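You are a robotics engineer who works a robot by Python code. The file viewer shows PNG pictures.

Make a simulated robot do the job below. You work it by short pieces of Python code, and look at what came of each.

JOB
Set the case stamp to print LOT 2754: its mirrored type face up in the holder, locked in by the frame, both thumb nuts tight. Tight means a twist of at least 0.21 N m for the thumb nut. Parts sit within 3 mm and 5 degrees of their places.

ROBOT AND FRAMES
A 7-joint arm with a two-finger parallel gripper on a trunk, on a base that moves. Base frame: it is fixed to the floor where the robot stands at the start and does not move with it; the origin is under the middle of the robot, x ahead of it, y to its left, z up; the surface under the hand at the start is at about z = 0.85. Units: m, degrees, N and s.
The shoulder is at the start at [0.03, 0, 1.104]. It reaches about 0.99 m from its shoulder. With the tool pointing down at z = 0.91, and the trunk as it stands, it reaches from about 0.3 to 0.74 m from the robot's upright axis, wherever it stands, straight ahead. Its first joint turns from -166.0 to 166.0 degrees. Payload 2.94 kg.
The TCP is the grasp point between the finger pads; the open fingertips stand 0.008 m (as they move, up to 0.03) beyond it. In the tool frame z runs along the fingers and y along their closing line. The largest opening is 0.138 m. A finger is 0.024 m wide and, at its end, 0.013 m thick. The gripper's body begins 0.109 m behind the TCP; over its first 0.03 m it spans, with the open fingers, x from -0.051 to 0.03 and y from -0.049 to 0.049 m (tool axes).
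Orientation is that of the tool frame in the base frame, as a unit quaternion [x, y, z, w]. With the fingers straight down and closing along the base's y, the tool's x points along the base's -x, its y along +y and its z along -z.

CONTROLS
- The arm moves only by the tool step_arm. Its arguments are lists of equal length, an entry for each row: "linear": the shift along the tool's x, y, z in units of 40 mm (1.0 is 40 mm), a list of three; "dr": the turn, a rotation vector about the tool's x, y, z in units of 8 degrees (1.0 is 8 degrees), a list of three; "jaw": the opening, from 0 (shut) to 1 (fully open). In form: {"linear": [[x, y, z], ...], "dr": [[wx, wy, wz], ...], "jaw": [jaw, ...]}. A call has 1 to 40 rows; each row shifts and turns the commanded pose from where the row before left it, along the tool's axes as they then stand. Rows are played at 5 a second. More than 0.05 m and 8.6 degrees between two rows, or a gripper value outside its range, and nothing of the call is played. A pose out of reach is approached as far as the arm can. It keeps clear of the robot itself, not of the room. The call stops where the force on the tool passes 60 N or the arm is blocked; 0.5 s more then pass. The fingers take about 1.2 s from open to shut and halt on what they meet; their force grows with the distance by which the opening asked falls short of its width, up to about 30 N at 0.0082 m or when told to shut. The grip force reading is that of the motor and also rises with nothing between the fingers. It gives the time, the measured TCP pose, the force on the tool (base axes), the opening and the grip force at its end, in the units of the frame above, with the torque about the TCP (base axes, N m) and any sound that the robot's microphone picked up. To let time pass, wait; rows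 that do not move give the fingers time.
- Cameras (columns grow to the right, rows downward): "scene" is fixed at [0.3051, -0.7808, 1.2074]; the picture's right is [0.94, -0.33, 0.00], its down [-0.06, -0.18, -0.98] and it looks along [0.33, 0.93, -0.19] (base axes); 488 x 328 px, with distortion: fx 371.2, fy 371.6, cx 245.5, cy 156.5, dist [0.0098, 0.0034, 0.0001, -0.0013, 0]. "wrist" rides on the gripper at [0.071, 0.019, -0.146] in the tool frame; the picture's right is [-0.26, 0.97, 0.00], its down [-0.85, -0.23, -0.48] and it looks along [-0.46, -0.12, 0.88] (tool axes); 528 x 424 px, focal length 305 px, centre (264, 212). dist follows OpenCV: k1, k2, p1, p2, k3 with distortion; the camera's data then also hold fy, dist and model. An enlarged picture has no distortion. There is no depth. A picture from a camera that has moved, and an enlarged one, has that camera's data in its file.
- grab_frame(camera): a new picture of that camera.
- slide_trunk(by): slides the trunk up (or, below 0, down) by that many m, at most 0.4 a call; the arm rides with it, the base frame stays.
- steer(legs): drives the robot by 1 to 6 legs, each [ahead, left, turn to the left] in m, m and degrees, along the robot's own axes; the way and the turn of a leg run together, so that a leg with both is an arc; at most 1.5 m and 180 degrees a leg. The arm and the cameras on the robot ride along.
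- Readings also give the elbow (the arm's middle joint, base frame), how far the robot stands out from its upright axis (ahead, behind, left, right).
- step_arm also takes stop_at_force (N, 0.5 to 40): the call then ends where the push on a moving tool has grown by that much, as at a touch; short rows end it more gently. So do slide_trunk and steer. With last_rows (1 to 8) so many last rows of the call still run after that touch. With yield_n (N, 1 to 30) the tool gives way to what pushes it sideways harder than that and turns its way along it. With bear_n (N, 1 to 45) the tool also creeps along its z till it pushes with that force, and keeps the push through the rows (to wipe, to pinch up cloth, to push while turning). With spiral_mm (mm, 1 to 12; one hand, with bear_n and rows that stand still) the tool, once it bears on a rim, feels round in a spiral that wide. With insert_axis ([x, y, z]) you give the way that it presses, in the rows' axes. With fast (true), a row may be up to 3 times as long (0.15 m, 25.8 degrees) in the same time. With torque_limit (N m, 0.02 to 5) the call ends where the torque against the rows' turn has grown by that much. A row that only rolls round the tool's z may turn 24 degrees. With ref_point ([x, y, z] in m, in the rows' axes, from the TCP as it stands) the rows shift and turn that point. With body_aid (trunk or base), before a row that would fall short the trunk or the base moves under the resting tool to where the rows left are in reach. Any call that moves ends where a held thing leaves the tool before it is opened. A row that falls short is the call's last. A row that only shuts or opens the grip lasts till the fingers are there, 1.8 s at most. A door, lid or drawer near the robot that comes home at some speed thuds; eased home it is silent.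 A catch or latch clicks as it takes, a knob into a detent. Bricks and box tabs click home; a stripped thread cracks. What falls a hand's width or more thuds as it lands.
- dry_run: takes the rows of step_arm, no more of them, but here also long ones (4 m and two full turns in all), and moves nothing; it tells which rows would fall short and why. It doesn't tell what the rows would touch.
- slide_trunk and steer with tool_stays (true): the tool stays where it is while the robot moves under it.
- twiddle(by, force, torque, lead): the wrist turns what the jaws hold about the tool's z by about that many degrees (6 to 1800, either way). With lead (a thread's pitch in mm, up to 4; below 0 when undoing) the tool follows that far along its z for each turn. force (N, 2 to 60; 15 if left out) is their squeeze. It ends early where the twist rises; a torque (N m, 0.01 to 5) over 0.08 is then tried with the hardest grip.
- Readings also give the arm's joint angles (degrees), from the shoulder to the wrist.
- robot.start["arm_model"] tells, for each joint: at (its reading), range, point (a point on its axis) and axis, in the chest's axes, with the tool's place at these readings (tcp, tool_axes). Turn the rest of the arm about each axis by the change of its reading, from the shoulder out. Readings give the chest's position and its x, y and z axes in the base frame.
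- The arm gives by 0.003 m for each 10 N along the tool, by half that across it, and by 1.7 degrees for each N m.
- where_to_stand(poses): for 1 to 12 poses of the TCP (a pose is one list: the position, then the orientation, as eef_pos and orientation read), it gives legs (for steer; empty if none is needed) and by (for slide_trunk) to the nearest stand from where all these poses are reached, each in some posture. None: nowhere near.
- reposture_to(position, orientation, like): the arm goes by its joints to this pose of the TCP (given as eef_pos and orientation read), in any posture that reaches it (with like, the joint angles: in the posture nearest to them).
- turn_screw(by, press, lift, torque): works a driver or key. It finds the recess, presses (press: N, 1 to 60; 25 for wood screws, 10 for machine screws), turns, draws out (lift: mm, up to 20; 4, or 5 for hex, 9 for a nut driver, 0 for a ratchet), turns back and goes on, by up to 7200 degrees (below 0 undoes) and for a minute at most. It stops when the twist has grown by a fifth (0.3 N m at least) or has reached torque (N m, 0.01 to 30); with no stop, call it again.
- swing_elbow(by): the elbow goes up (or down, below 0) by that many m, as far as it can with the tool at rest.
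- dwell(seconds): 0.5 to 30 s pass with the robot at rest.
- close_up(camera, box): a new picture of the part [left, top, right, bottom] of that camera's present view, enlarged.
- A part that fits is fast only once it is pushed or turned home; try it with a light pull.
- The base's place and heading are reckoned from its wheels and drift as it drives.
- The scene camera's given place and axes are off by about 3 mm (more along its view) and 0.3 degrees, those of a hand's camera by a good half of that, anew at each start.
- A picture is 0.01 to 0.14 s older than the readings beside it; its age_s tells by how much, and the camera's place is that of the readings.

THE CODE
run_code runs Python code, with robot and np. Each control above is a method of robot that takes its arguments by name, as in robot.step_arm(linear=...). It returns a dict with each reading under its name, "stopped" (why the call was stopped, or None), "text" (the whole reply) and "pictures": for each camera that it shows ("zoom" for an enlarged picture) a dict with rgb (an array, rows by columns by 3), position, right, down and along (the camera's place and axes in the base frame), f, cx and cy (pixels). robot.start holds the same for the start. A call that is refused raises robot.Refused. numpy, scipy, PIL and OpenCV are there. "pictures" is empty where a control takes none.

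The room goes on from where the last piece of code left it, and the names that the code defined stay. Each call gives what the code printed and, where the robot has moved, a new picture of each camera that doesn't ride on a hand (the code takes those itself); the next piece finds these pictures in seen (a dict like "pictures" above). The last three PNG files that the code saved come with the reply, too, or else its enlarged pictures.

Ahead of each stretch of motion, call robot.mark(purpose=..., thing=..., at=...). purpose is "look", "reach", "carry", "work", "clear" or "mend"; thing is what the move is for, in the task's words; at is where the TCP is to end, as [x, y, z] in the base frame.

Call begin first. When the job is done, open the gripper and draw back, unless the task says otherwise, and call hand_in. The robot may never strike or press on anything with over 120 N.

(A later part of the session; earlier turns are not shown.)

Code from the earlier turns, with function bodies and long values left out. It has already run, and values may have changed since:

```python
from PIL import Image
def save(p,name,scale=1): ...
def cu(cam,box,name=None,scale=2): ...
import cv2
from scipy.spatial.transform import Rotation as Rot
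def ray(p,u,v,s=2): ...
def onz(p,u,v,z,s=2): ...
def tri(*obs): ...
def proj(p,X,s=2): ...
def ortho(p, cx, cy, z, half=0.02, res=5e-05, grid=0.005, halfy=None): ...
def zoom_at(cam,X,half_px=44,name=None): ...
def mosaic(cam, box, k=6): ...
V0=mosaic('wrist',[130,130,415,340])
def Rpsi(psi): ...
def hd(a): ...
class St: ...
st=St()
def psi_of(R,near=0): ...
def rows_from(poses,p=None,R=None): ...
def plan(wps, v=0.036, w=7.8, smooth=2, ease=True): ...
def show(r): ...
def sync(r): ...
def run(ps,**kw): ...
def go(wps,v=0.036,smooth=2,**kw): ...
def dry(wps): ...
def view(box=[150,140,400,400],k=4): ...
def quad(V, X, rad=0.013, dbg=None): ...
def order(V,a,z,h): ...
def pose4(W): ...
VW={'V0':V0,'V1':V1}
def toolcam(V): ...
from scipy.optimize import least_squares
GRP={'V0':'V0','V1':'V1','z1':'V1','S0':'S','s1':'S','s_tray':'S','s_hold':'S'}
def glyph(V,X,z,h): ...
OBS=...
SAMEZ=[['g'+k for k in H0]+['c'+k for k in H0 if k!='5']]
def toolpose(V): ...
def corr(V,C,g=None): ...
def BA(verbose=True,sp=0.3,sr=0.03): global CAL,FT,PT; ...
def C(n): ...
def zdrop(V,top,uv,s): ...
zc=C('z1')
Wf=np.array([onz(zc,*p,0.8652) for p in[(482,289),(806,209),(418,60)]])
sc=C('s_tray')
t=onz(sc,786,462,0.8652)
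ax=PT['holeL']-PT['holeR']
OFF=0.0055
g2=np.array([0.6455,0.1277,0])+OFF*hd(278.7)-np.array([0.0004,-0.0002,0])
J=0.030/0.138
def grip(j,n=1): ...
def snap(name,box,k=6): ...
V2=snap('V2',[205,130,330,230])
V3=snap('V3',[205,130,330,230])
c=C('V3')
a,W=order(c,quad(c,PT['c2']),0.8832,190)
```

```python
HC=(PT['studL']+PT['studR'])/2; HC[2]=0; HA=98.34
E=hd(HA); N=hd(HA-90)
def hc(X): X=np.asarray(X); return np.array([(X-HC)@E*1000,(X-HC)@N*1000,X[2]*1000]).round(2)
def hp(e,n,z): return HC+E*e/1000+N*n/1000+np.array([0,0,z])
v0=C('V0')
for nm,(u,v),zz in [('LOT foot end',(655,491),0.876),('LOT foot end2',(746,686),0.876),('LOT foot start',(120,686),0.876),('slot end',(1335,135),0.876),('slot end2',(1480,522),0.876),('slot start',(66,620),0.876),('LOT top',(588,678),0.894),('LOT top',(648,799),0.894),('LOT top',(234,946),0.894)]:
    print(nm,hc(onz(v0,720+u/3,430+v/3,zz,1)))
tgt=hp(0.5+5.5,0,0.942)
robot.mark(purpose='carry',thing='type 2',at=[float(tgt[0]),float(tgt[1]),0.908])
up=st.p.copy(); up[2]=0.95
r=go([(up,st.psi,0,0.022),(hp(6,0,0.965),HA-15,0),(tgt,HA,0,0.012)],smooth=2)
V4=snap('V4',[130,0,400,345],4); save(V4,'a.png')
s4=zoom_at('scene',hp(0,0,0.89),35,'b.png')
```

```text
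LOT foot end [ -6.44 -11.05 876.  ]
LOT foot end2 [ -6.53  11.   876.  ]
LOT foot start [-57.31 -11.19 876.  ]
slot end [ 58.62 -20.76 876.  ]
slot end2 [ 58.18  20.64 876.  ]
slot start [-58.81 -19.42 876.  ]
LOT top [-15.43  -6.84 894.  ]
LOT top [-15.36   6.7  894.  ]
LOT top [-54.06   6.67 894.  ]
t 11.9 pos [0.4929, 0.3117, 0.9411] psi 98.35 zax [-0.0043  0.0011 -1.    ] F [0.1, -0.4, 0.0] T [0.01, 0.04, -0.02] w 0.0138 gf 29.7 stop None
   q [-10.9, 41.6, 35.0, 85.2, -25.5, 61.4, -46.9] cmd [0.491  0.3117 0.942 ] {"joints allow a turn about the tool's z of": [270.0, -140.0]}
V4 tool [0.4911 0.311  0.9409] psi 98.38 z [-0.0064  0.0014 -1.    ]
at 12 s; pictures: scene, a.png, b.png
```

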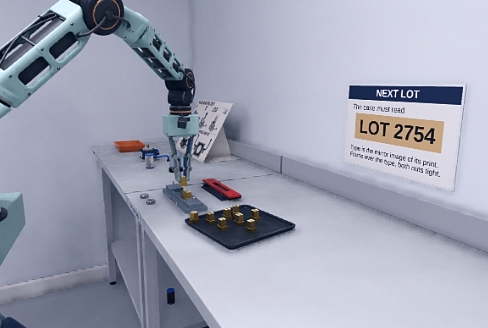

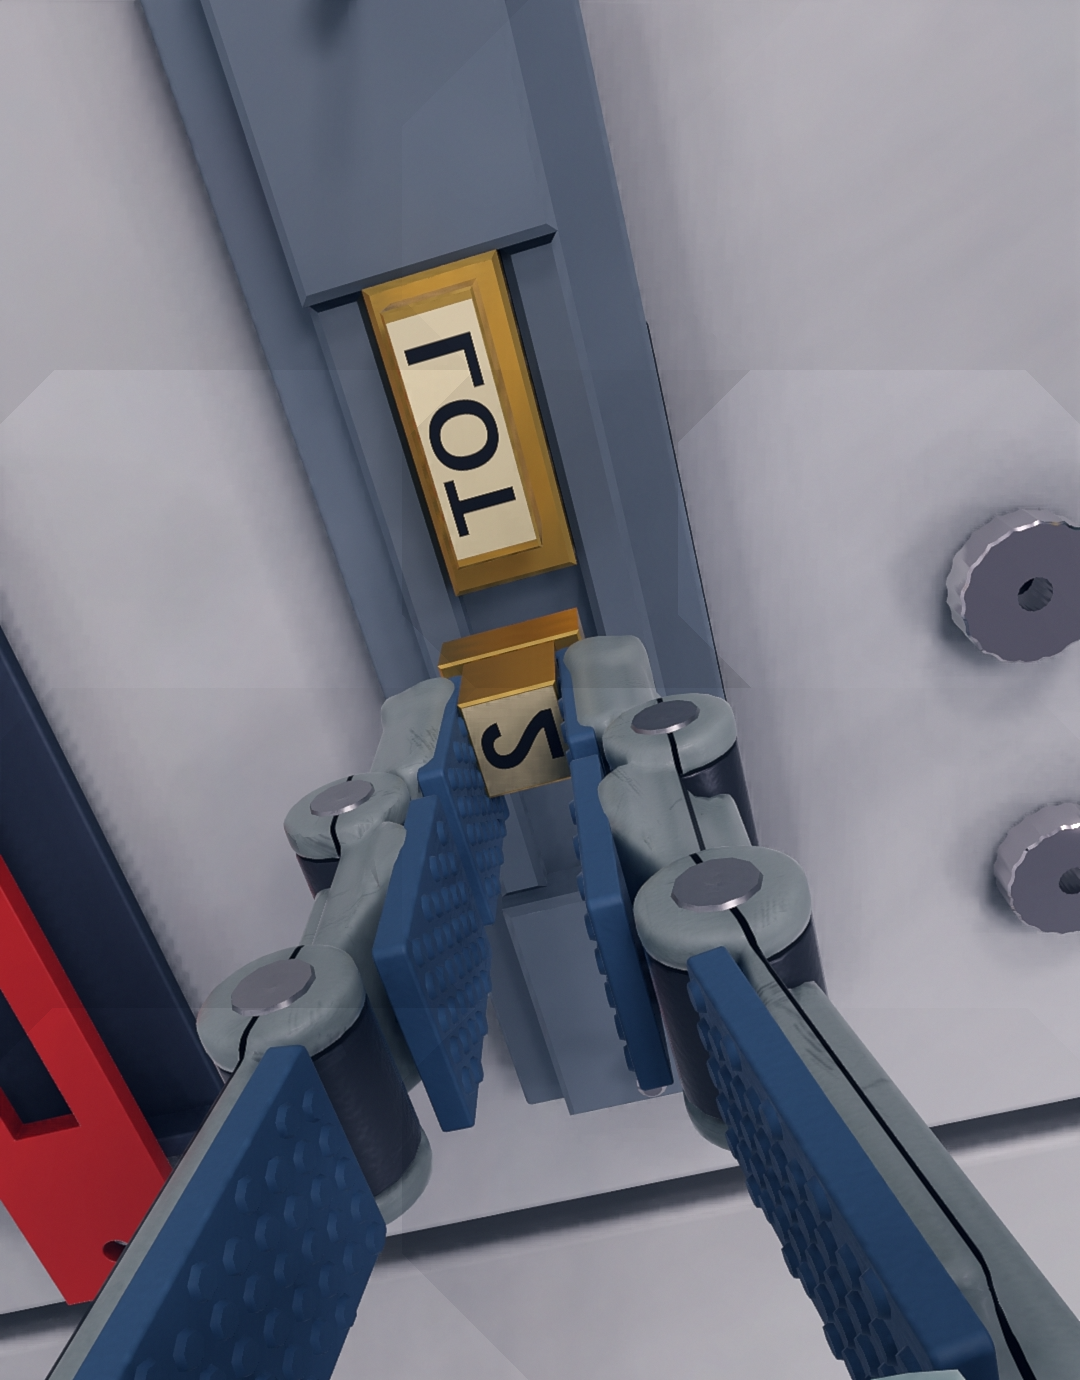

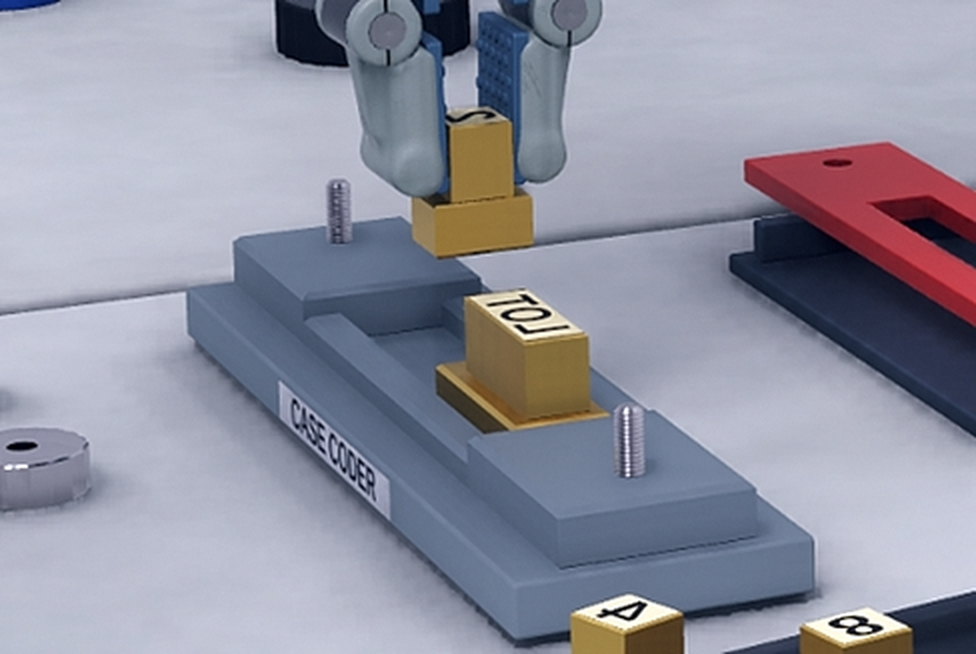

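```python
V4=snap('V4',[20,0,440,345],6)
def crop(V,u,v,h=40,k=8,marks=[]):
    u0=int(u-h);v0=int(v-h)
    M=np.array([[1/k,0,u0+.5/k-.5],[0,1/k,v0+.5/k-.5]])
    im=cv2.warpAffine(np.ascontiguousarray(V['rgb']),M,(2*h*k,2*h*k),flags=cv2.INTER_CUBIC|cv2.WARP_INVERSE_MAP)
    for (a,b) in marks: cv2.drawMarker(im,(int((a-u0)*k),int((b-v0)*k)),(0,255,0),cv2.MARKER_CROSS,14,1)
    return im
def sheet(V,pts,name,h=20,k=6,cols=4):
    ims=[]
    for p in pts:
        im=crop(V,p[0],p[1],h,k,[p]); cv2.putText(im,'%.1f,%.1f'%tuple(p),(3,14),0,0.5,(0,255,0),1); cv2.rectangle(im,(0,0),(im.shape[1]-1,im.shape[0]-1),(255,255,255)); ims.append(im)
    while len(ims)%cols: ims.append(ims[0]*0)
    Image.fromarray(np.vstack([np.hstack(ims[i:i+cols]) for i in range(0,len(ims),cols)])).save(name)
cv=lambda u,v:((u/4+130-20)*6,v*1.5)
pts=[cv(*p) for p in[(457,597),(577,563),(362,290),(497,250),(439,667),(580,631),(443,644),(577,608),(459,706),(555,680),(490,796),(1035,594)]]
sheet(V4,pts,'a.png')
save(V4,'b.png',0.5)
LOTc=hp(-34.7,0,0.894)
for n in('V0','V4'):
    c=C(n); a,W=order(c,quad(c,LOTc,0.025),0.894,8); print(n,pose4(W),hc(W.mean(0)))
```

```text
V4 tool [0.4911 0.311  0.9409] psi 98.38 z [-0.0064  0.0014 -1.    ]
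V0 (array([0.497 , 0.2712, 0.894 ]), np.float64(8.32), np.float64(8.16), np.float64(13.1), np.float64(36.07)) [-34.94   0.05 894.  ]
V4 (array([0.4959, 0.2692, 0.894 ]), np.float64(8.14), np.float64(8.17), np.float64(13.02), np.float64(35.9)) [-36.8   -1.34 894.  ]
at 12 s; pictures: a.png, b.png
```

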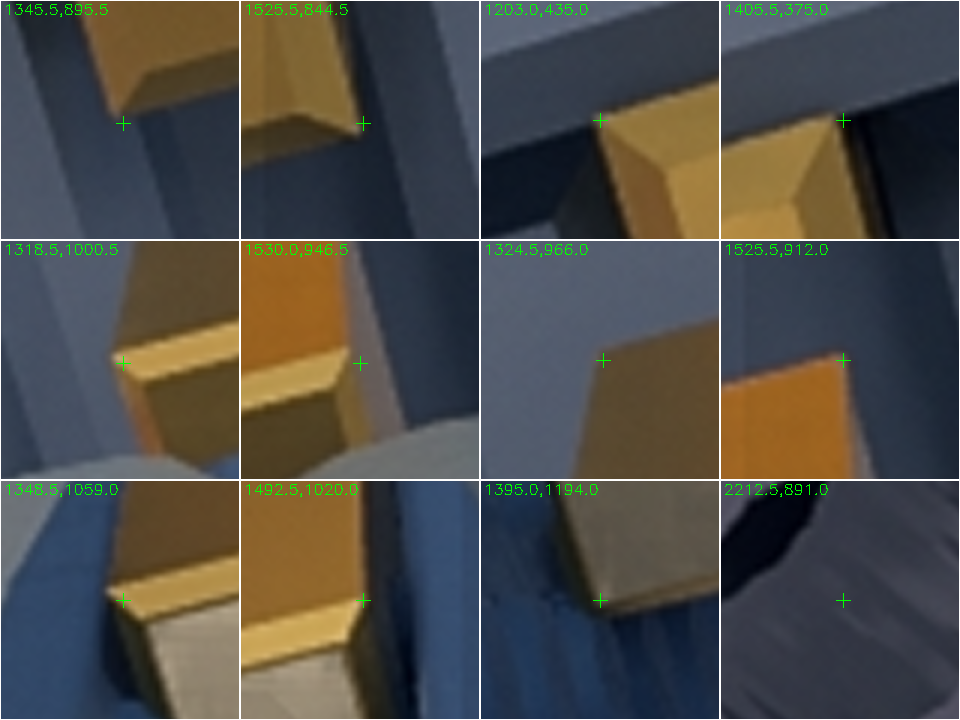

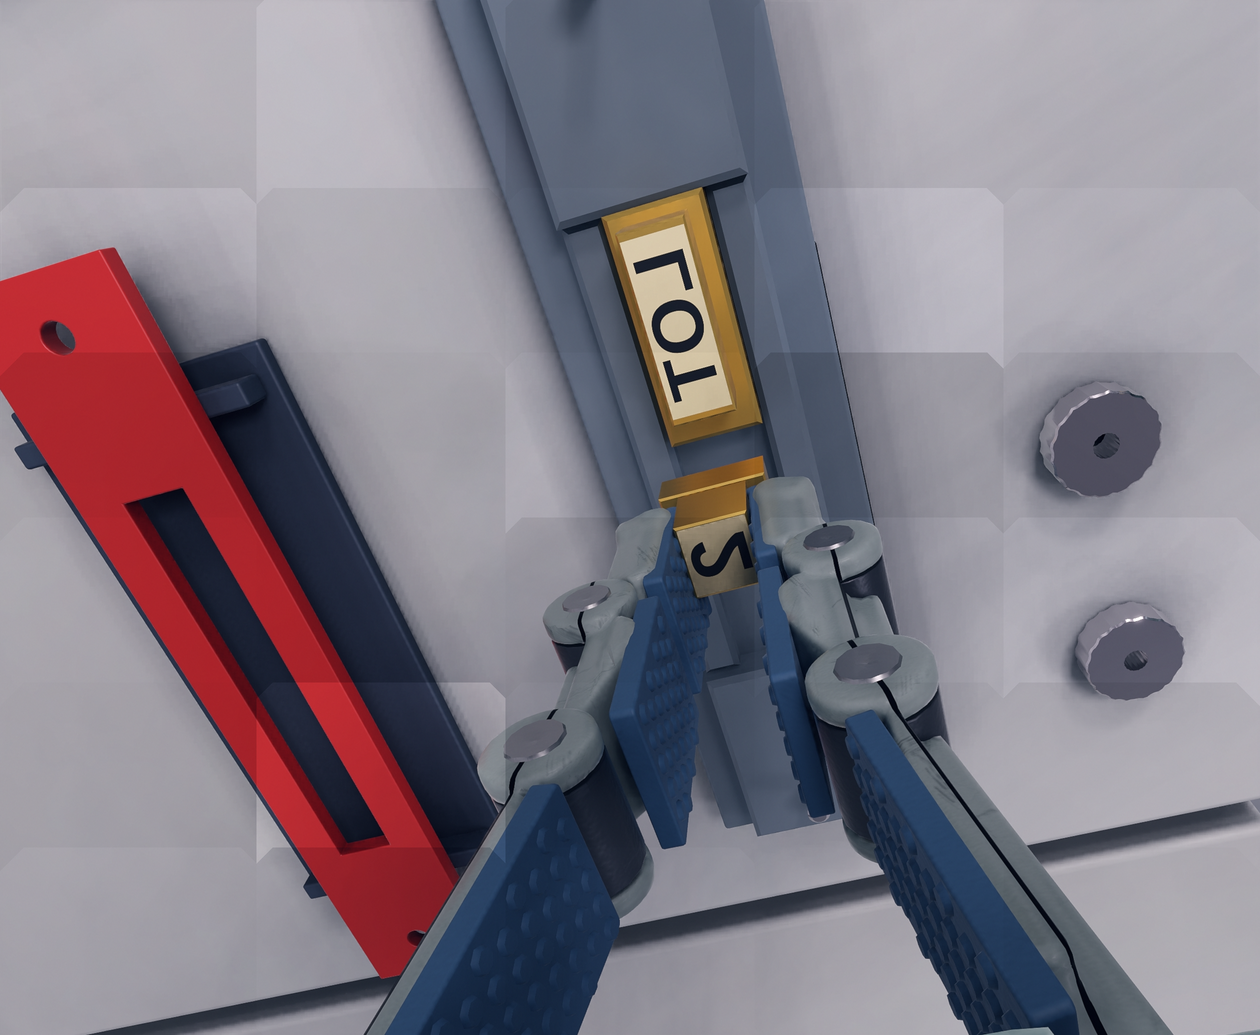

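```python
for n in('V0','V4'):
    c=C(n); a,W=order(c,quad(c,LOTc,0.025),0.894,8)
    for i in range(4): OBS.append((n,f'LOT{i}',*a[i],0.6))
for n in('V1','V2'):
    c=C(n); a,W=order(c,quad(c,PT['c2']),0.8832,190)
    for i in range(4): OBS.append((n,f't2_{i}',*a[i],0.7))
    if n=='V2': OBS.append((n,'c2',*proj(c,W.mean(0),1),0.7))
OBS+=[('V4','nutA',2213,890,1.5),('V4','nutB',2272,1319,1.5),('V4','holeR',115,675,1.5),('s4','holeL',837/2,163/2,1),('s4','nutA',11,223,1),('s4','studR',314,203,1),('s4','studL',169,90.5,1)]
VW['s4']=s4;GRP['s4']='S'
OBS+=[('V4','fe0',1344.5,894.5,1),('V4','fe1',1525,846.8,1),('V0','fe0',720+746/3,430+686/3,1),('V0','fe1',720+655/3,430+491/3,1)]
# frame window corners
OBS+=[('V4','w0',370,977,1.5),('V4','w1',248,1005,1.5),('V4','w2',684,1708,1.5),('V4','w3',779,1688,1.5),('V0','w0',1048,979,1),('V0','w1',1066,1018,1),('V0','w2',1449,897,1),('V0','w3',1437,857,1)]
OBS+=[('V4','bf0',1316.5,999.5,1),('V4','bf1',1528,943.8,1),('V4','bb0',1324.3,964.3,1),('V4','bb1',1525.5,910.7,1),('s4','bf0',533/2,194/2,.7),('s4','bf1',437/2,204/2,.7),('s4','bb0',532/2,247/2,.7),('s4','bb1',438/2,258/2,.7)]
SAMEZ+=[['LOT%d'%i for i in range(4)],['nutA','nutB'],['studL','studR'],['holeL','holeR','w0','w1','w2','w3'],['bf0','bf1'],['bb0','bb1'],['fe0','fe1']]
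BA(sp=0.7,sr=0.07)
for n in ['bf0','bf1','bb0','bb1','fe0','fe1','LOT0','LOT1','LOT2','LOT3','studL','studR']: print(n,hc(PT[n]))
c=C('V4'); print(hc(c['tp']),hc(st.p))
for n in ['bf0','bf1','bb0','bb1']: print(c['tR'].T@(PT[n]-c['tp'])*1000)
```

```text
W [ 0.35  1.36  0.13  0.05 -0.02 -0.02] +- [0.38 0.31 1.61 0.07 0.07 0.1 ]
S [-0.27 -5.3   0.44 -0.4  -0.14 -0.05] +- [2.01 2.37 1.97 0.08 0.11 0.11]
V0 [-0.23 -0.54 -0.59 -0.01  0.03 -0.01] +- [0.62 0.6  0.6  0.06 0.07 0.05]
V1 [ 0.2  -0.19  0.39 -0.01  0.01 -0.01] +- [0.51 0.48 0.49 0.07 0.07 0.06]
V2 [-0.95  0.07 -0.3   0.    0.    0.  ] +- [0.52 0.48 0.63 0.07 0.07 0.07]
V3 [ 0.  0. -0.  0.  0.  0.] +- [0.7  0.7  0.7  0.07 0.07 0.07]
V4 [ 1.02  0.82  0.46  0.03 -0.    0.02] +- [0.54 0.56 0.5  0.07 0.07 0.06]
tip [11.9655 14.8291 28.5572] cost 14.912728108392308 253
LOT0 [0.5011 0.2892 0.8932]
LOT1 [0.4882 0.2873 0.8932]
LOT2 [0.4934 0.2516 0.8932]
LOT3 [0.5063 0.2535 0.8932]
bb0 [0.5048 0.3005 0.8993]
bb1 [0.483  0.2972 0.8993]
bf0 [0.5048 0.3    0.9114]
bf1 [0.4831 0.2968 0.9114]
c1 [0.5718 0.1042 0.8832]
c2 [0.6454 0.1272 0.8832]
c4 [0.4848 0.1083 0.8831]
c6 [0.6375 0.0715 0.8832]
c7 [0.6011 0.0056 0.8832]
c8 [0.5225 0.0876 0.8832]
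fe0 [0.5039 0.3002 0.8752]
fe1 [0.4822 0.2971 0.8752]
g1 [0.5715 0.1047 0.8832]
g2 [0.6457 0.1272 0.8832]
g4 [0.4844 0.1087 0.8832]
g5 [0.6015 0.1227 0.8832]
g6 [0.6376 0.0713 0.8832]
g7 [0.6017 0.0044 0.8832]
g8 [0.5224 0.0875 0.8832]
holeL [0.6105 0.4532 0.8706]
holeR [0.639  0.2596 0.8706]
nutA [0.3963 0.3174 0.8599]
nutB [0.3831 0.3821 0.8599]
studL [0.4778 0.4017 0.8903]
studR [0.5061 0.2084 0.8902]
t2_0 [0.64   0.1196 0.8841]
t2_1 [0.6531 0.1213 0.8834]
t2_2 [0.6508 0.1347 0.8817]
t2_3 [0.6378 0.1332 0.8834]
w0 [0.6248 0.2974 0.8706]
w1 [0.6413 0.2992 0.8706]
w2 [0.6242 0.4158 0.8706]
w3 [0.6085 0.4139 0.8706]
big []
bf0 [ -7.62  11.91 911.36]
bf1 [ -7.67 -10.   911.4 ]
bb0 [ -7.17  11.98 899.28]
bb1 [ -7.25 -10.05 899.31]
fe0 [ -7.29  11.07 875.23]
fe1 [ -7.21 -10.88 875.23]
LOT0 [-17.78   6.68 893.2 ]
LOT1 [-17.77  -6.37 893.2 ]
LOT2 [-53.81  -6.43 893.21]
LOT3 [-53.82   6.65 893.21]
studL [ 96.96  -0.09 890.26]
studR [-98.39  -0.1  890.24]
[  5.94   1.07 941.41] [  6.  -0. 942.]
[ 13.6616 -11.0087  29.9488]
[13.6873 10.9081 30.041 ]
[ 13.2421 -11.1479  42.0317]
[13.2966 10.885  42.1353]
at 12 s; pictures: none, as the robot has not moved
```

```python
r=go([(hp(7.1,-0.85,0.932),HA,0,0.01),(hp(7.1,-0.85,0.918),HA,0,0.008)],smooth=1)
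V5=snap('V5',[205,60,330,230]); save(V5,'a.png',1.5)
s5=zoom_at('scene',hp(0,0,0.88),25,'b.png')
```

```text
t 13.2 pos [0.4907, 0.3131, 0.9177] psi 98.35 zax [-0.0043  0.0011 -1.    ] F [0.3, 0.4, -0.4] T [-0.01, -0.02, 0.01] w 0.0138 gf 30.1 stop None
   q [-11.5, 43.2, 34.0, 86.6, -26.5, 58.6, -45.9] cmd [0.49   0.3127 0.918 ] {"joints allow a turn about the tool's z of": [270.0, -150.0]}
V5 tool [0.4901 0.3128 0.9184] psi 98.40 z [-0.0054  0.0023 -1.    ]
at 13 s; pictures: scene, a.png, b.png
```

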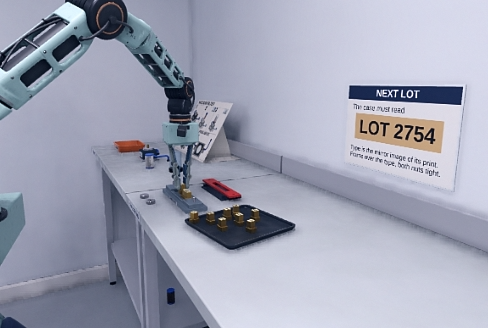

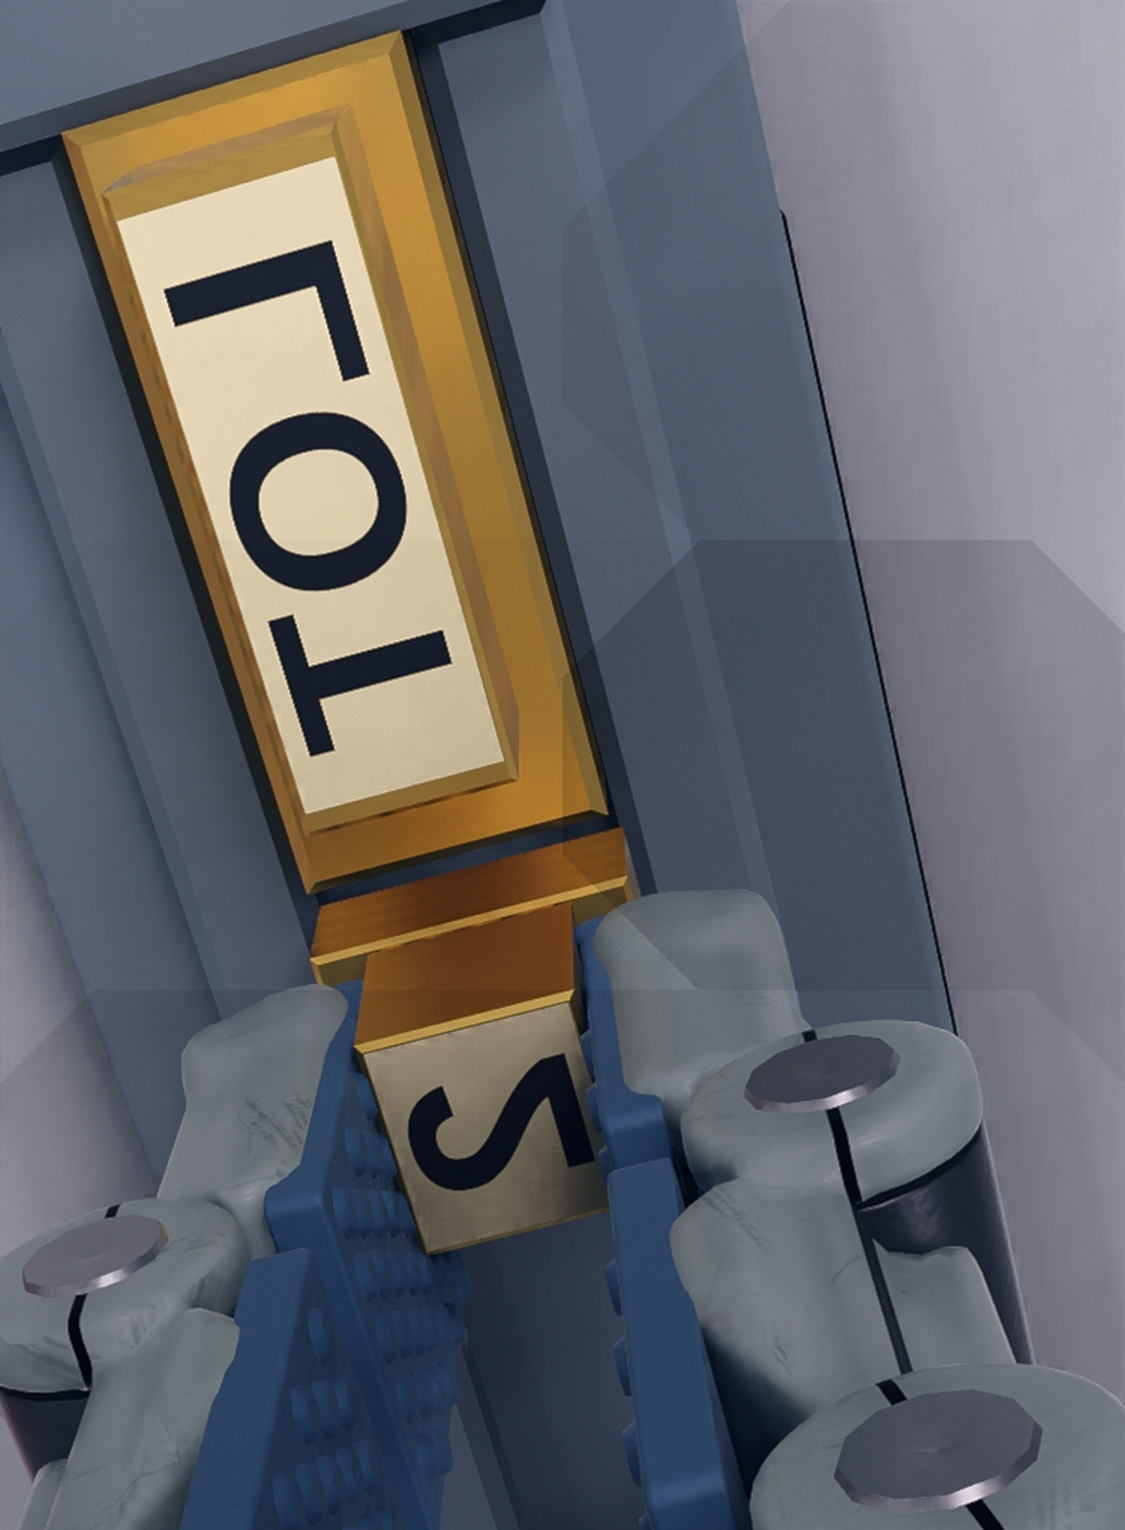

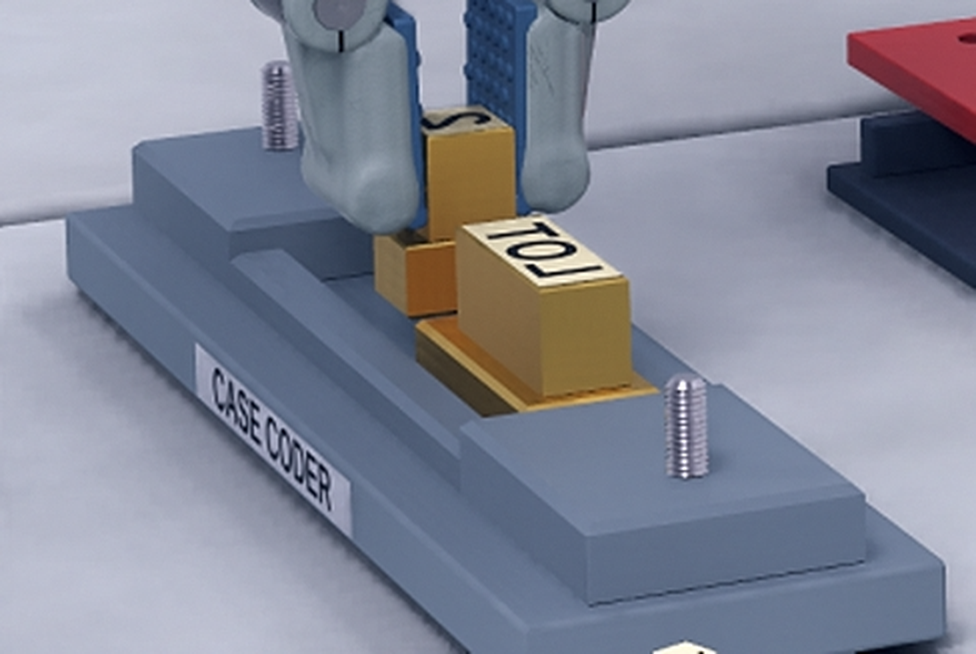

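```python
c=C('V5')
for p in [(307,893),(608,814),(320,905),(623,826)]: print(hc(onz(c,*p,0.8752,1.5)))
print('walls'); 
for zz in (0.869,0.871): print([hc(onz(c,*p,zz,1.5)) for p in [(52,162),(438,44),(230,700),(600,700)]])
a,W=order(c,quad(c,LOTc,0.025),0.8932,8); print(pose4(W),hc(W.mean(0)))
s=C('s5'); t=onz(s,229,231,0.8742); print(hc(t), hc(zdrop(s,t,(230,262),2)))
```

```text
[ -6.85  11.09 875.2 ]
[ -6.81 -11.03 875.2 ]
[ -5.75  10.46 875.2 ]
[ -5.69 -11.83 875.2 ]
walls
[array([-56.47,  13.33, 869.  ]), array([-56.55, -12.78, 869.  ]), array([-20.02,  13.14, 869.  ]), array([-13.12, -12.24, 869.  ])]
[array([-56.55,  12.98, 871.  ]), array([-56.63, -12.86, 871.  ]), array([-20.47,  12.79, 871.  ]), array([-13.64, -12.32, 871.  ])]
(array([0.4971, 0.2708, 0.8932]), np.float64(8.36), np.float64(8.32), np.float64(13.11), np.float64(36.19)) [-35.42   0.07 893.2 ]
Traceback (most recent call last):
  File "code20", line 7, in <module>
    s=C('s5'); t=onz(s,229,231,0.8742); print(hc(t), hc(zdrop(s,t,(230,262),2)))
  File "code13", line 2, in C
    def C(n): return corr(VW[n],CAL,GRP[n])
                          ~~^^^
KeyError: 's5'
at 13 s; pictures: none, as the robot has not moved
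```

```python
r=go([(hp(6.6,-0.2,0.915),HA,0,0.003),(hp(6.5,-0.2,0.909),HA,0,0.003),(hp(6.2,-0.2,0.9055),HA,0,0.0015)],smooth=0.5,stop_at_force=4)
V6=snap('V6',[205,60,330,230]); save(V6,'a.png',1.5)
s6=zoom_at('scene',hp(0,0,0.88),25,'b.png')
```

```text
t 14.6 pos [0.4903, 0.3118, 0.906] psi 98.19 zax [-0.0043  0.0011 -1.    ] F [1.1, 2.5, 0.7] T [0.1, -0.06, 0.01] w 0.0138 gf 29.8 stop None
   q [-11.7, 44.1, 33.5, 87.1, -26.9, 57.1, -45.7] cmd [0.4908 0.3119 0.9055] {"joints allow a turn about the tool's z of": [270.0, -150.0]}
V6 tool [0.4918 0.3118 0.9075] psi 98.30 z [-0.0037  0.0053 -1.    ]
at 15 s; pictures: scene, a.png, b.png
```

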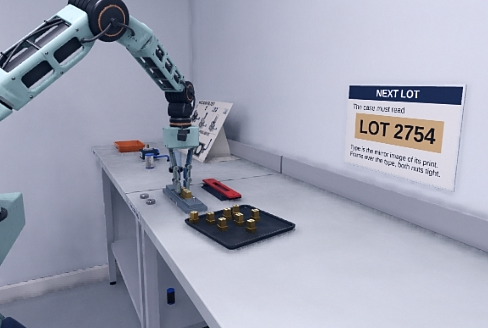

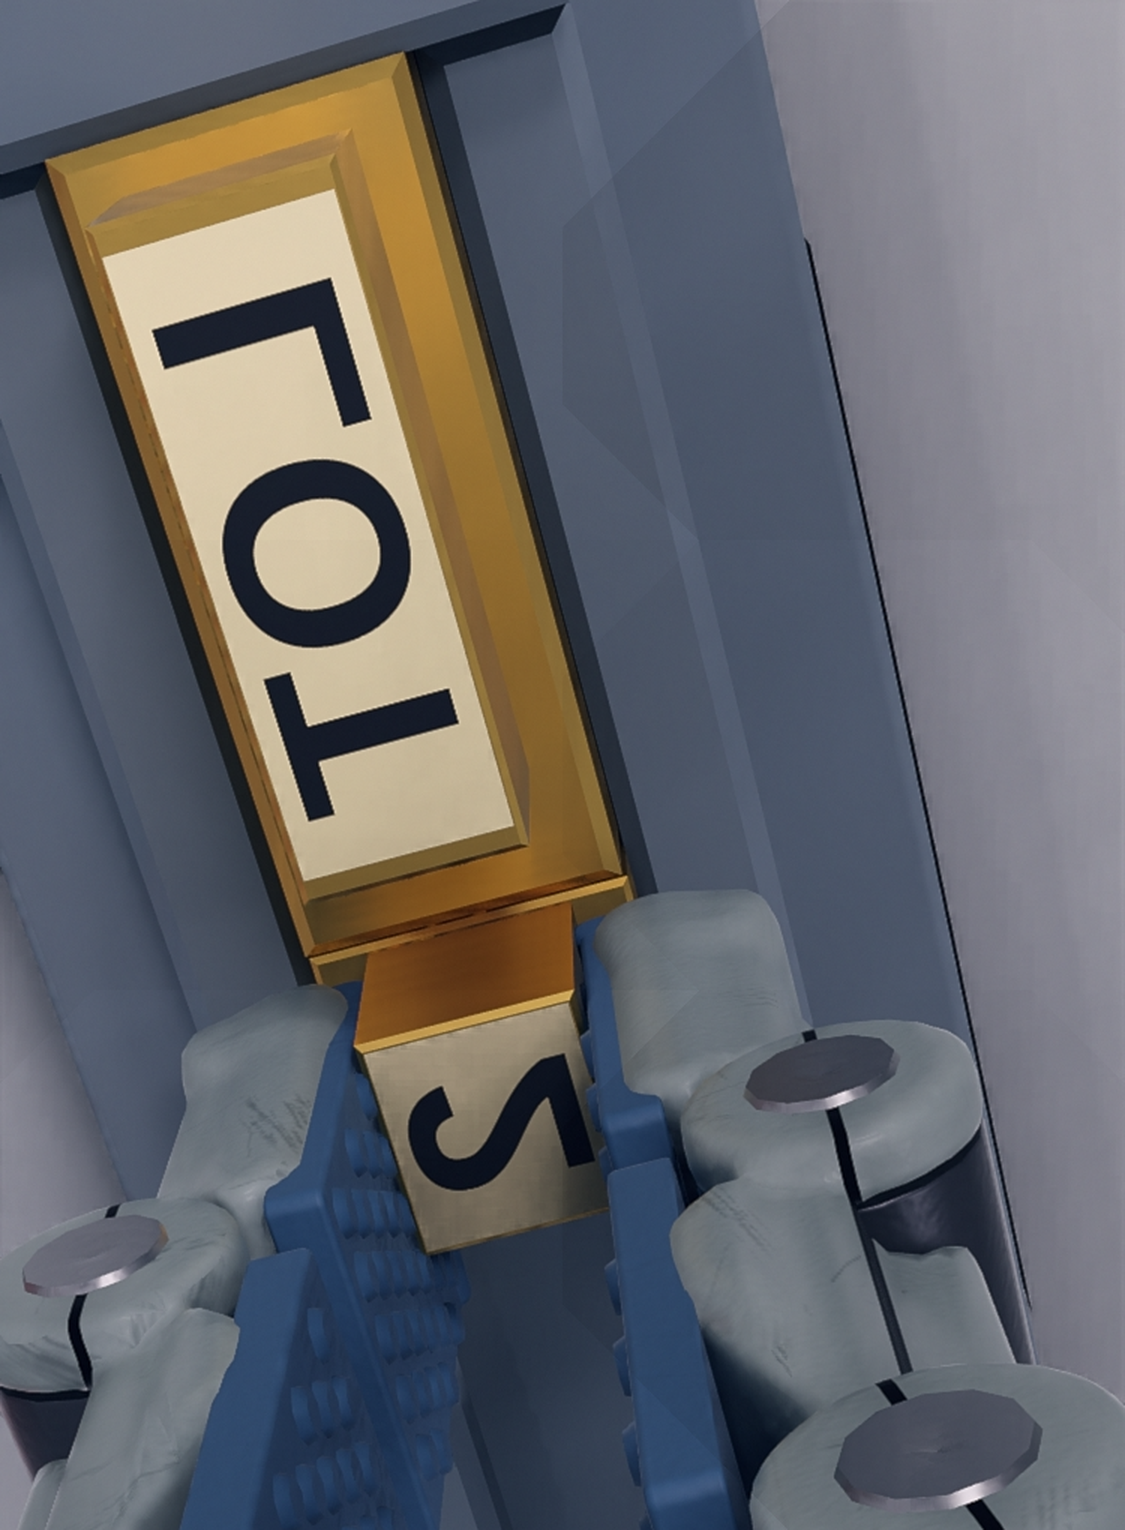

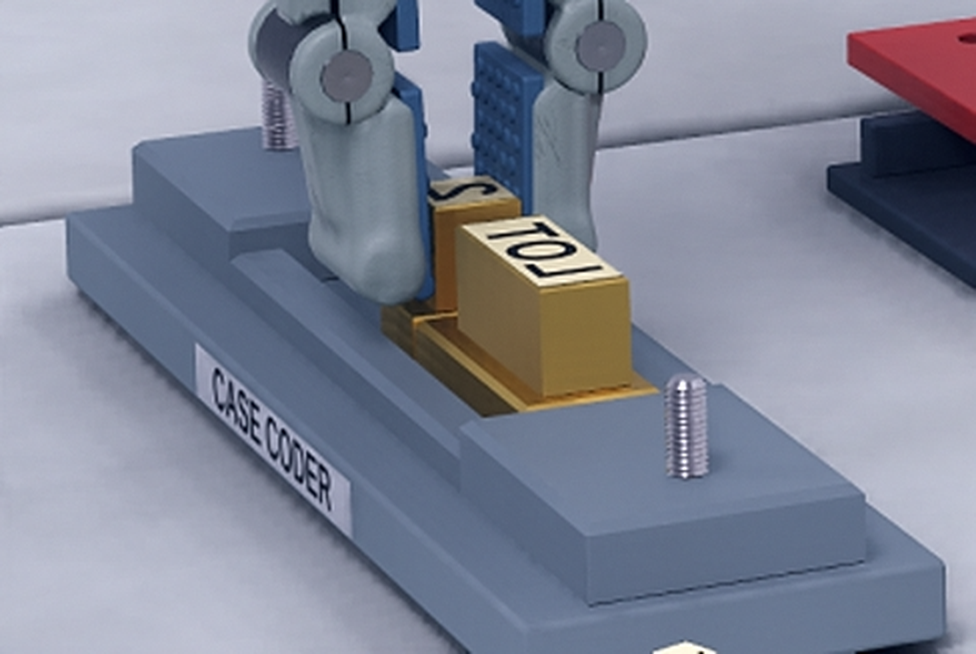

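```python
robot.mark(purpose='clear',thing='type 2',at=hp(6.2,-0.2,0.945).tolist())
r=grip(J)
g7=PT['c7']+OFF*hd(23.3)
robot.mark(purpose='reach',thing='type 7',at=[float(g7[0]),float(g7[1]),0.898])
r=go([(hp(6.6,-0.2,0.948),HA,J,0.02),([g7[0],g7[1],0.945],23.3,J),([g7[0],g7[1],0.922],23.3,J,0.02)],smooth=1.5)
V7=snap('V7',[130,60,400,260]); save(V7,'a.png',0.7)
c=C('V7'); a,W=order(c,quad(c,PT['c7']),0.8832,-66); print(pose4(W), 'in tool',c['tR'].T@(W.mean(0)-c['tp']))
s7=zoom_at('scene',hp(0,0,0.88),25,'b.png')
```

```text
t 15.4 pos [0.4913, 0.3115, 0.9058] psi 98.19 zax [-0.003   0.0026 -1.    ] F [-0.7, 0.1, -0.6] T [0.01, -0.01, -0.01] w 0.03 gf 0.1 stop None
   q [-11.5, 44.0, 33.5, 87.5, -27.0, 56.7, -45.6] cmd [0.4908 0.3119 0.9055] {'mean force': [0.41, 0.78, 0.35], "joints allow a turn about the tool's z of": [270.0, -150.0]}
t 18.9 pos [0.6073, 0.0074, 0.9221] psi 23.43 zax [-0.0028  0.0035 -1.    ] F [-0.1, -0.1, 0.5] T [0.01, 0.05, 0.03] w 0.03 gf 0.1 stop None
   q [9.8, 42.4, 16.2, 80.7, -12.3, 58.8, -14.5] cmd [0.6062 0.0078 0.922 ] {"joints allow a turn about the tool's z of": [230.0, -180.0]}
V7 tool [0.6073 0.007  0.9228] psi 23.37 z [-0.0019  0.008  -1.    ]
(array([0.601 , 0.005 , 0.8832]), np.float64(-66.53), np.float64(-66.52), np.float64(13.15), np.float64(14.14)) in tool [0.0066 0.0004 0.0396]
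at 19 s; pictures: scene, a.png, b.png
```

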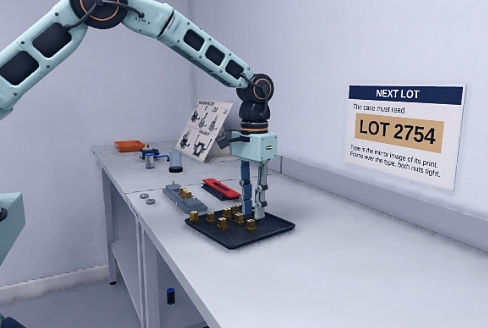

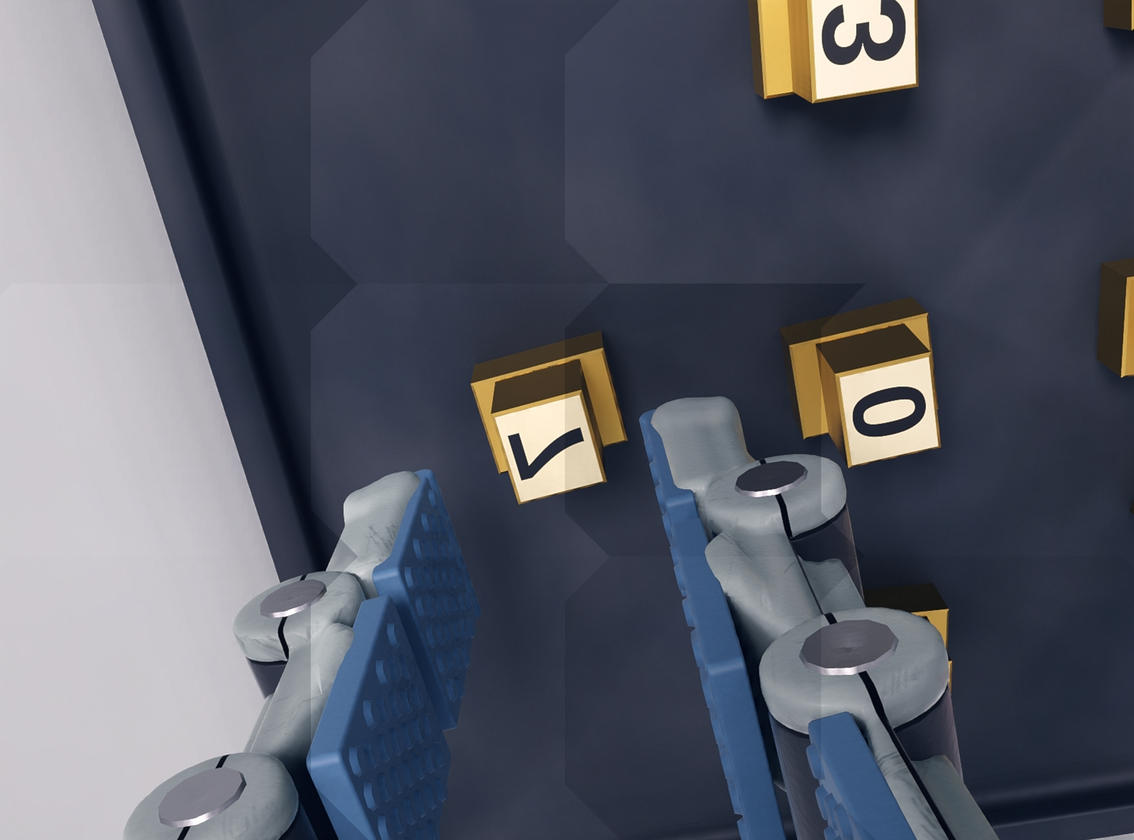

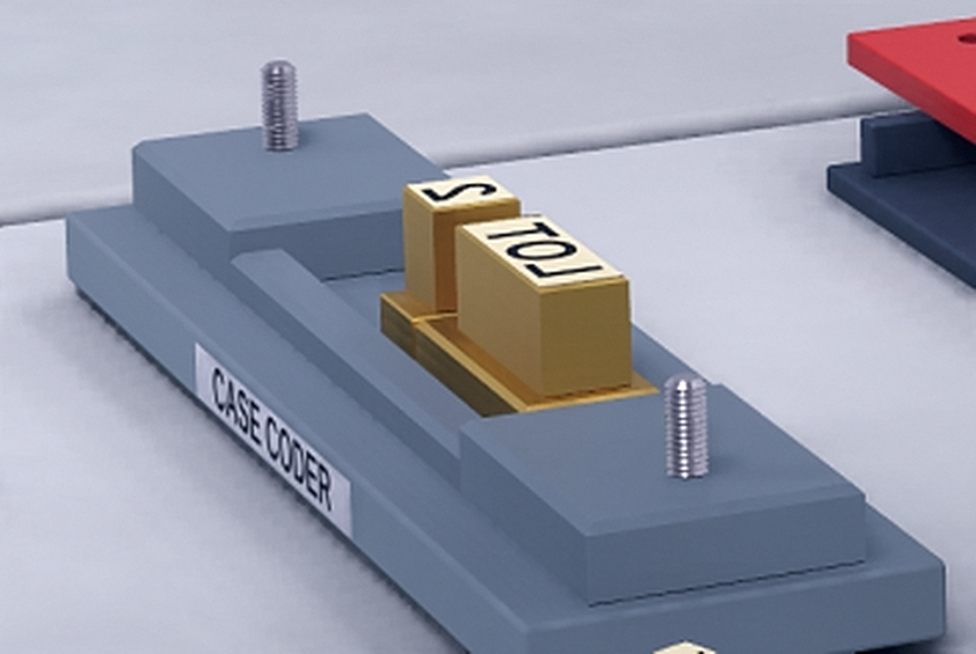

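```python
g=st.p+np.array([-0.0010,0.0002,0]); g[2]=0.898
r=go([([g[0],g[1],0.912],23.4,J,0.012),(g,23.4,J,0.012)],smooth=1)
r=grip(0.0)
assert 0.012<r['grip_width']<0.015
V8=snap('V8',[205,130,330,230]); save(V8,'c.png')
robot.mark(purpose='carry',thing='type 7',at=hp(22.3,-0.2,0.9055).tolist())
up=st.p.copy(); up[2]=0.95
r=go([(up,st.psi,0,0.022),(hp(27,-0.2,0.962),HA,0),(hp(26,-0.2,0.94),HA,0,0.014),(hp(25,-0.2,0.918),HA,0,0.009)],smooth=1.5)
V9=snap('V9',[190,30,330,230]); save(V9,'a.png',1.2)
s9=zoom_at('scene',hp(0,0,0.88),25,'b.png')
```

```text
t 20.0 pos [0.6047, 0.0091, 0.8963] psi 23.43 zax [-0.0028  0.0035 -1.    ] F [0.5, -0.5, -0.5] T [-0.03, -0.01, -0.01] w 0.03 gf 0.0 stop None
   q [9.5, 43.9, 15.7, 82.3, -12.8, 55.6, -14.0] cmd [0.6052 0.008  0.898 ] {"joints allow a turn about the tool's z of": [230.0, -180.0]}
t 20.8 pos [0.6047, 0.0092, 0.8962] psi 23.43 zax [-0.0028  0.0035 -1.    ] F [0.1, -0.1, -0.2] T [0.0, 0.02, 0.0] w 0.0139 gf 29.7 stop None
   q [9.5, 44.0, 15.7, 82.3, -12.8, 55.6, -14.0] cmd [0.6052 0.008  0.898 ] {'mean force': [-0.26, 0.19, 0.17], "joints allow a turn about the tool's z of": [230.0, -180.0]}
V8 tool [0.6041 0.009  0.898 ] psi 23.32 z [-0.0028  0.0063 -1.    ]
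t 24.9 pos [0.49, 0.3307, 0.9192] psi 98.28 zax [-0.0041 -0.0017 -1.    ] F [-0.8, -0.6, -1.1] T [-0.02, -0.01, -0.01] w 0.0139 gf 30.2 stop None
   q [-13.7, 44.6, 34.1, 84.0, -27.0, 59.8, -44.5] cmd [0.4881 0.3305 0.918 ] {"joints allow a turn about the tool's z of": [270.0, -150.0]}
V9 tool [0.49   0.3296 0.918 ] psi 98.26 z [-0.0039  0.0013 -1.    ]
at 25 s; pictures: scene, c.png, a.png, b.png
```

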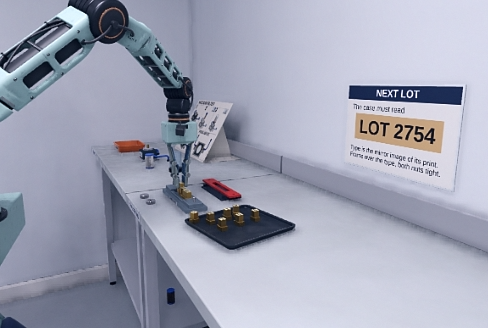

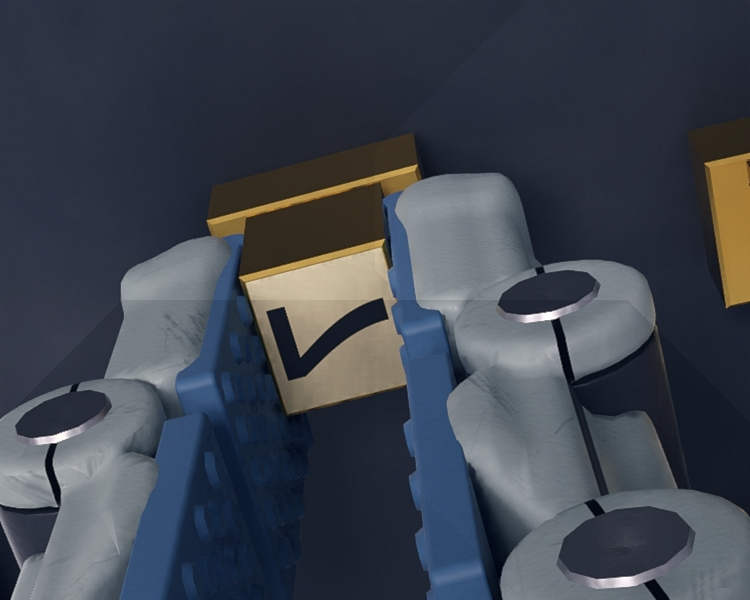

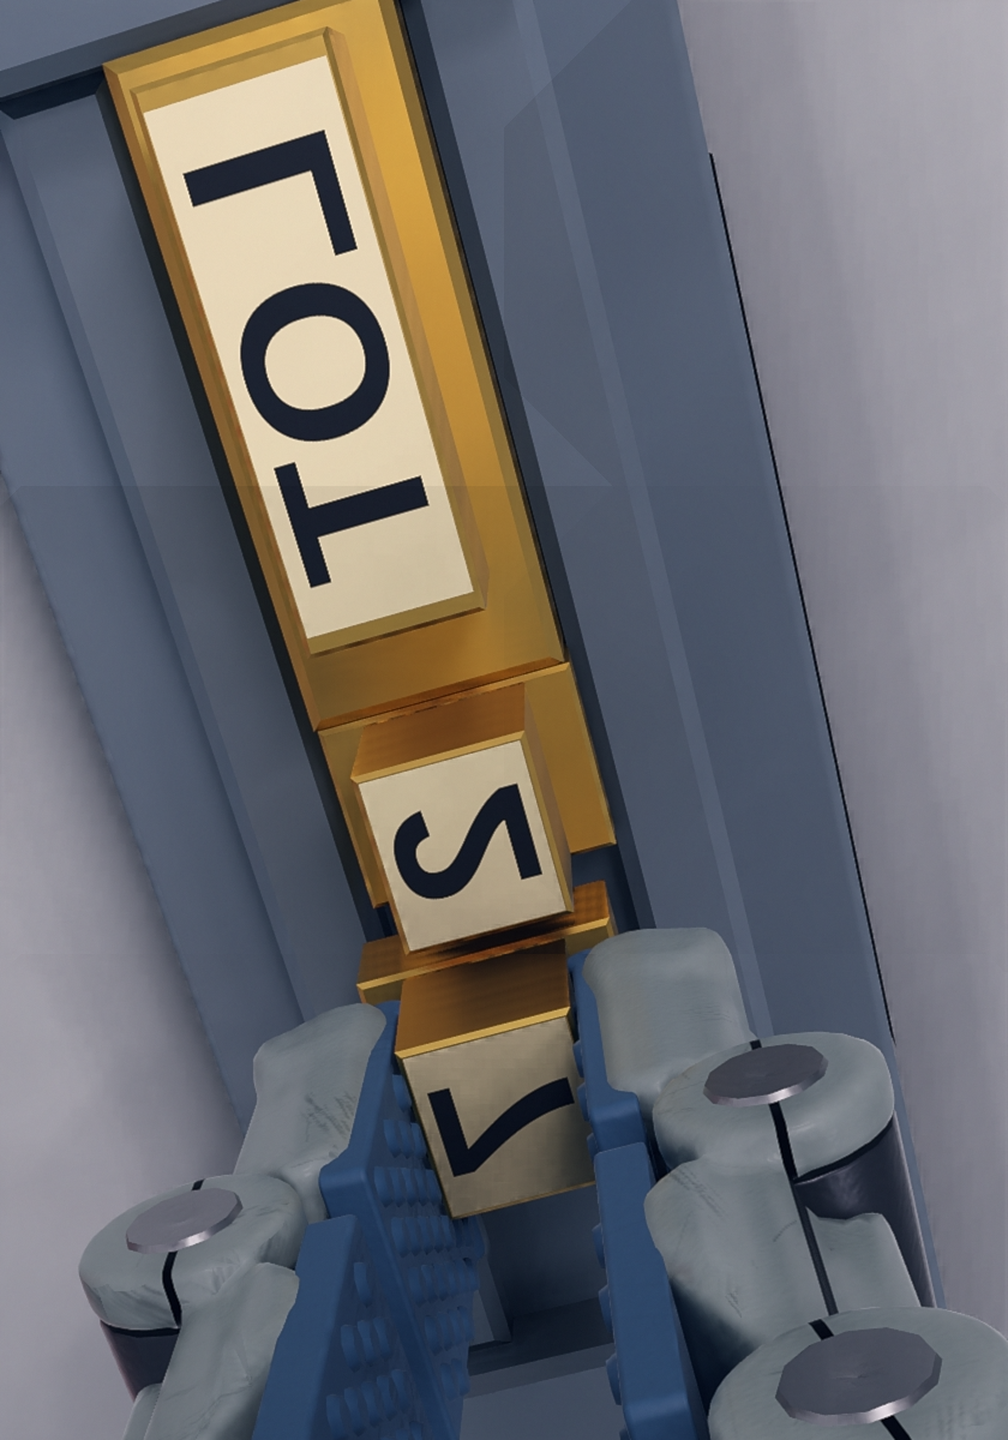

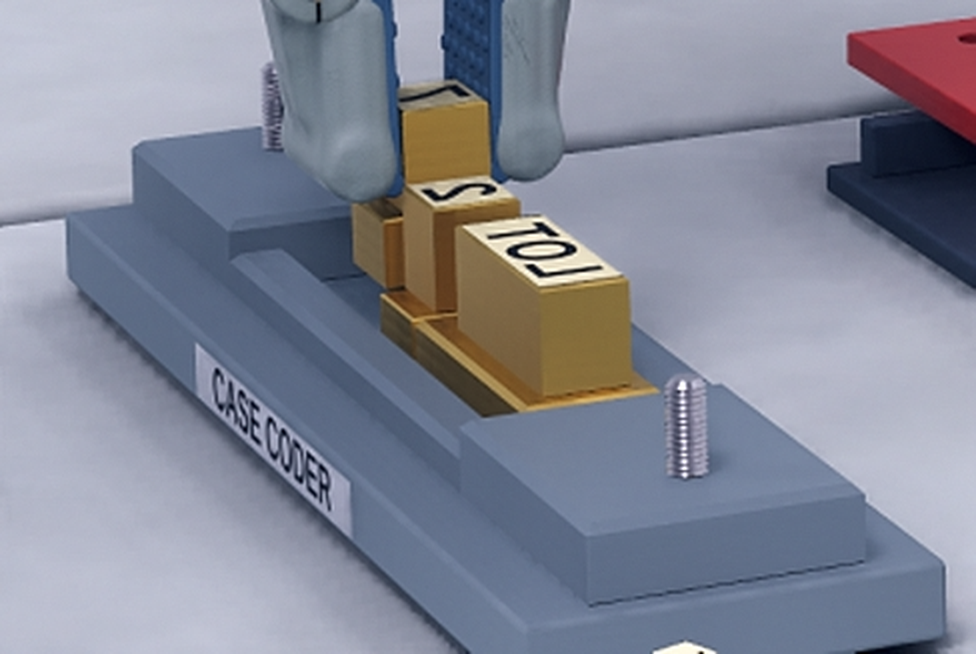

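```python
def loc(n,extra=[]):
    c=C(n); a,W=order(c,quad(c,LOTc,0.025),0.8932,8)
    X=[PT['LOT%d'%i] for i in range(4)]+[e[0] for e in extra]; a=np.array(list(a)+[e[1] for e in extra])
    def res(x):
        cc=corr(VW[n],{**CAL,n:x},n); return np.r_[((proj(cc,np.array(X),1)-a)/0.6).ravel(),x/([1,1,.7]+[.08]*3)]
    s=least_squares(res,np.zeros(6)); CAL[n]=s.x; c=C(n)
    print('loc',s.x.round(2),'rms',np.sqrt((s.fun[:8]**2).mean()).round(2),'tool',hc(c['tp']),'cmd',hc(st.p)); return c
c=loc('V9')
for p in [(373,908),(616,843),(362,944),(605,880),(317,730),(566,659),(570,662)]: print(hc(onz(c,*p,0.8752,1.2)))
print('model foot',[hc(c['tp']+c['tR']@np.array([13.27,y,42.1])/1000) for y in(-11.15,10.9)])
print('slot end', hc(onz(c,470,1374,0.8742,1.2)),hc(onz(c,600,1350,0.8742,1.2)),hc(onz(c,512,1322,0.8632,1.2)))
```

```text
loc [-0.29  0.75  0.13 -0.    0.    0.03] rms 0.15 tool [ 24.58   1.39 918.09] cmd [ 25.   -0.2 918. ]
[  8.91  10.97 875.2 ]
[  8.9 -11.2 875.2]
[ 11.82  12.9  875.2 ]
[ 11.86  -9.46 875.2 ]
[ -7.31  10.91 875.2 ]
[ -7.44 -11.03 875.2 ]
[ -7.11 -11.29 875.2 ]
model foot [array([ 11.38,  12.38, 875.93]), array([ 11.4 ,  -9.67, 876.01])]
slot end [ 57.49  16.05 874.2 ] [ 58.25   2.92 874.2 ] [ 58.71  12.14 863.2 ]
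at 25 s; pictures: none, as the robot has not moved
```

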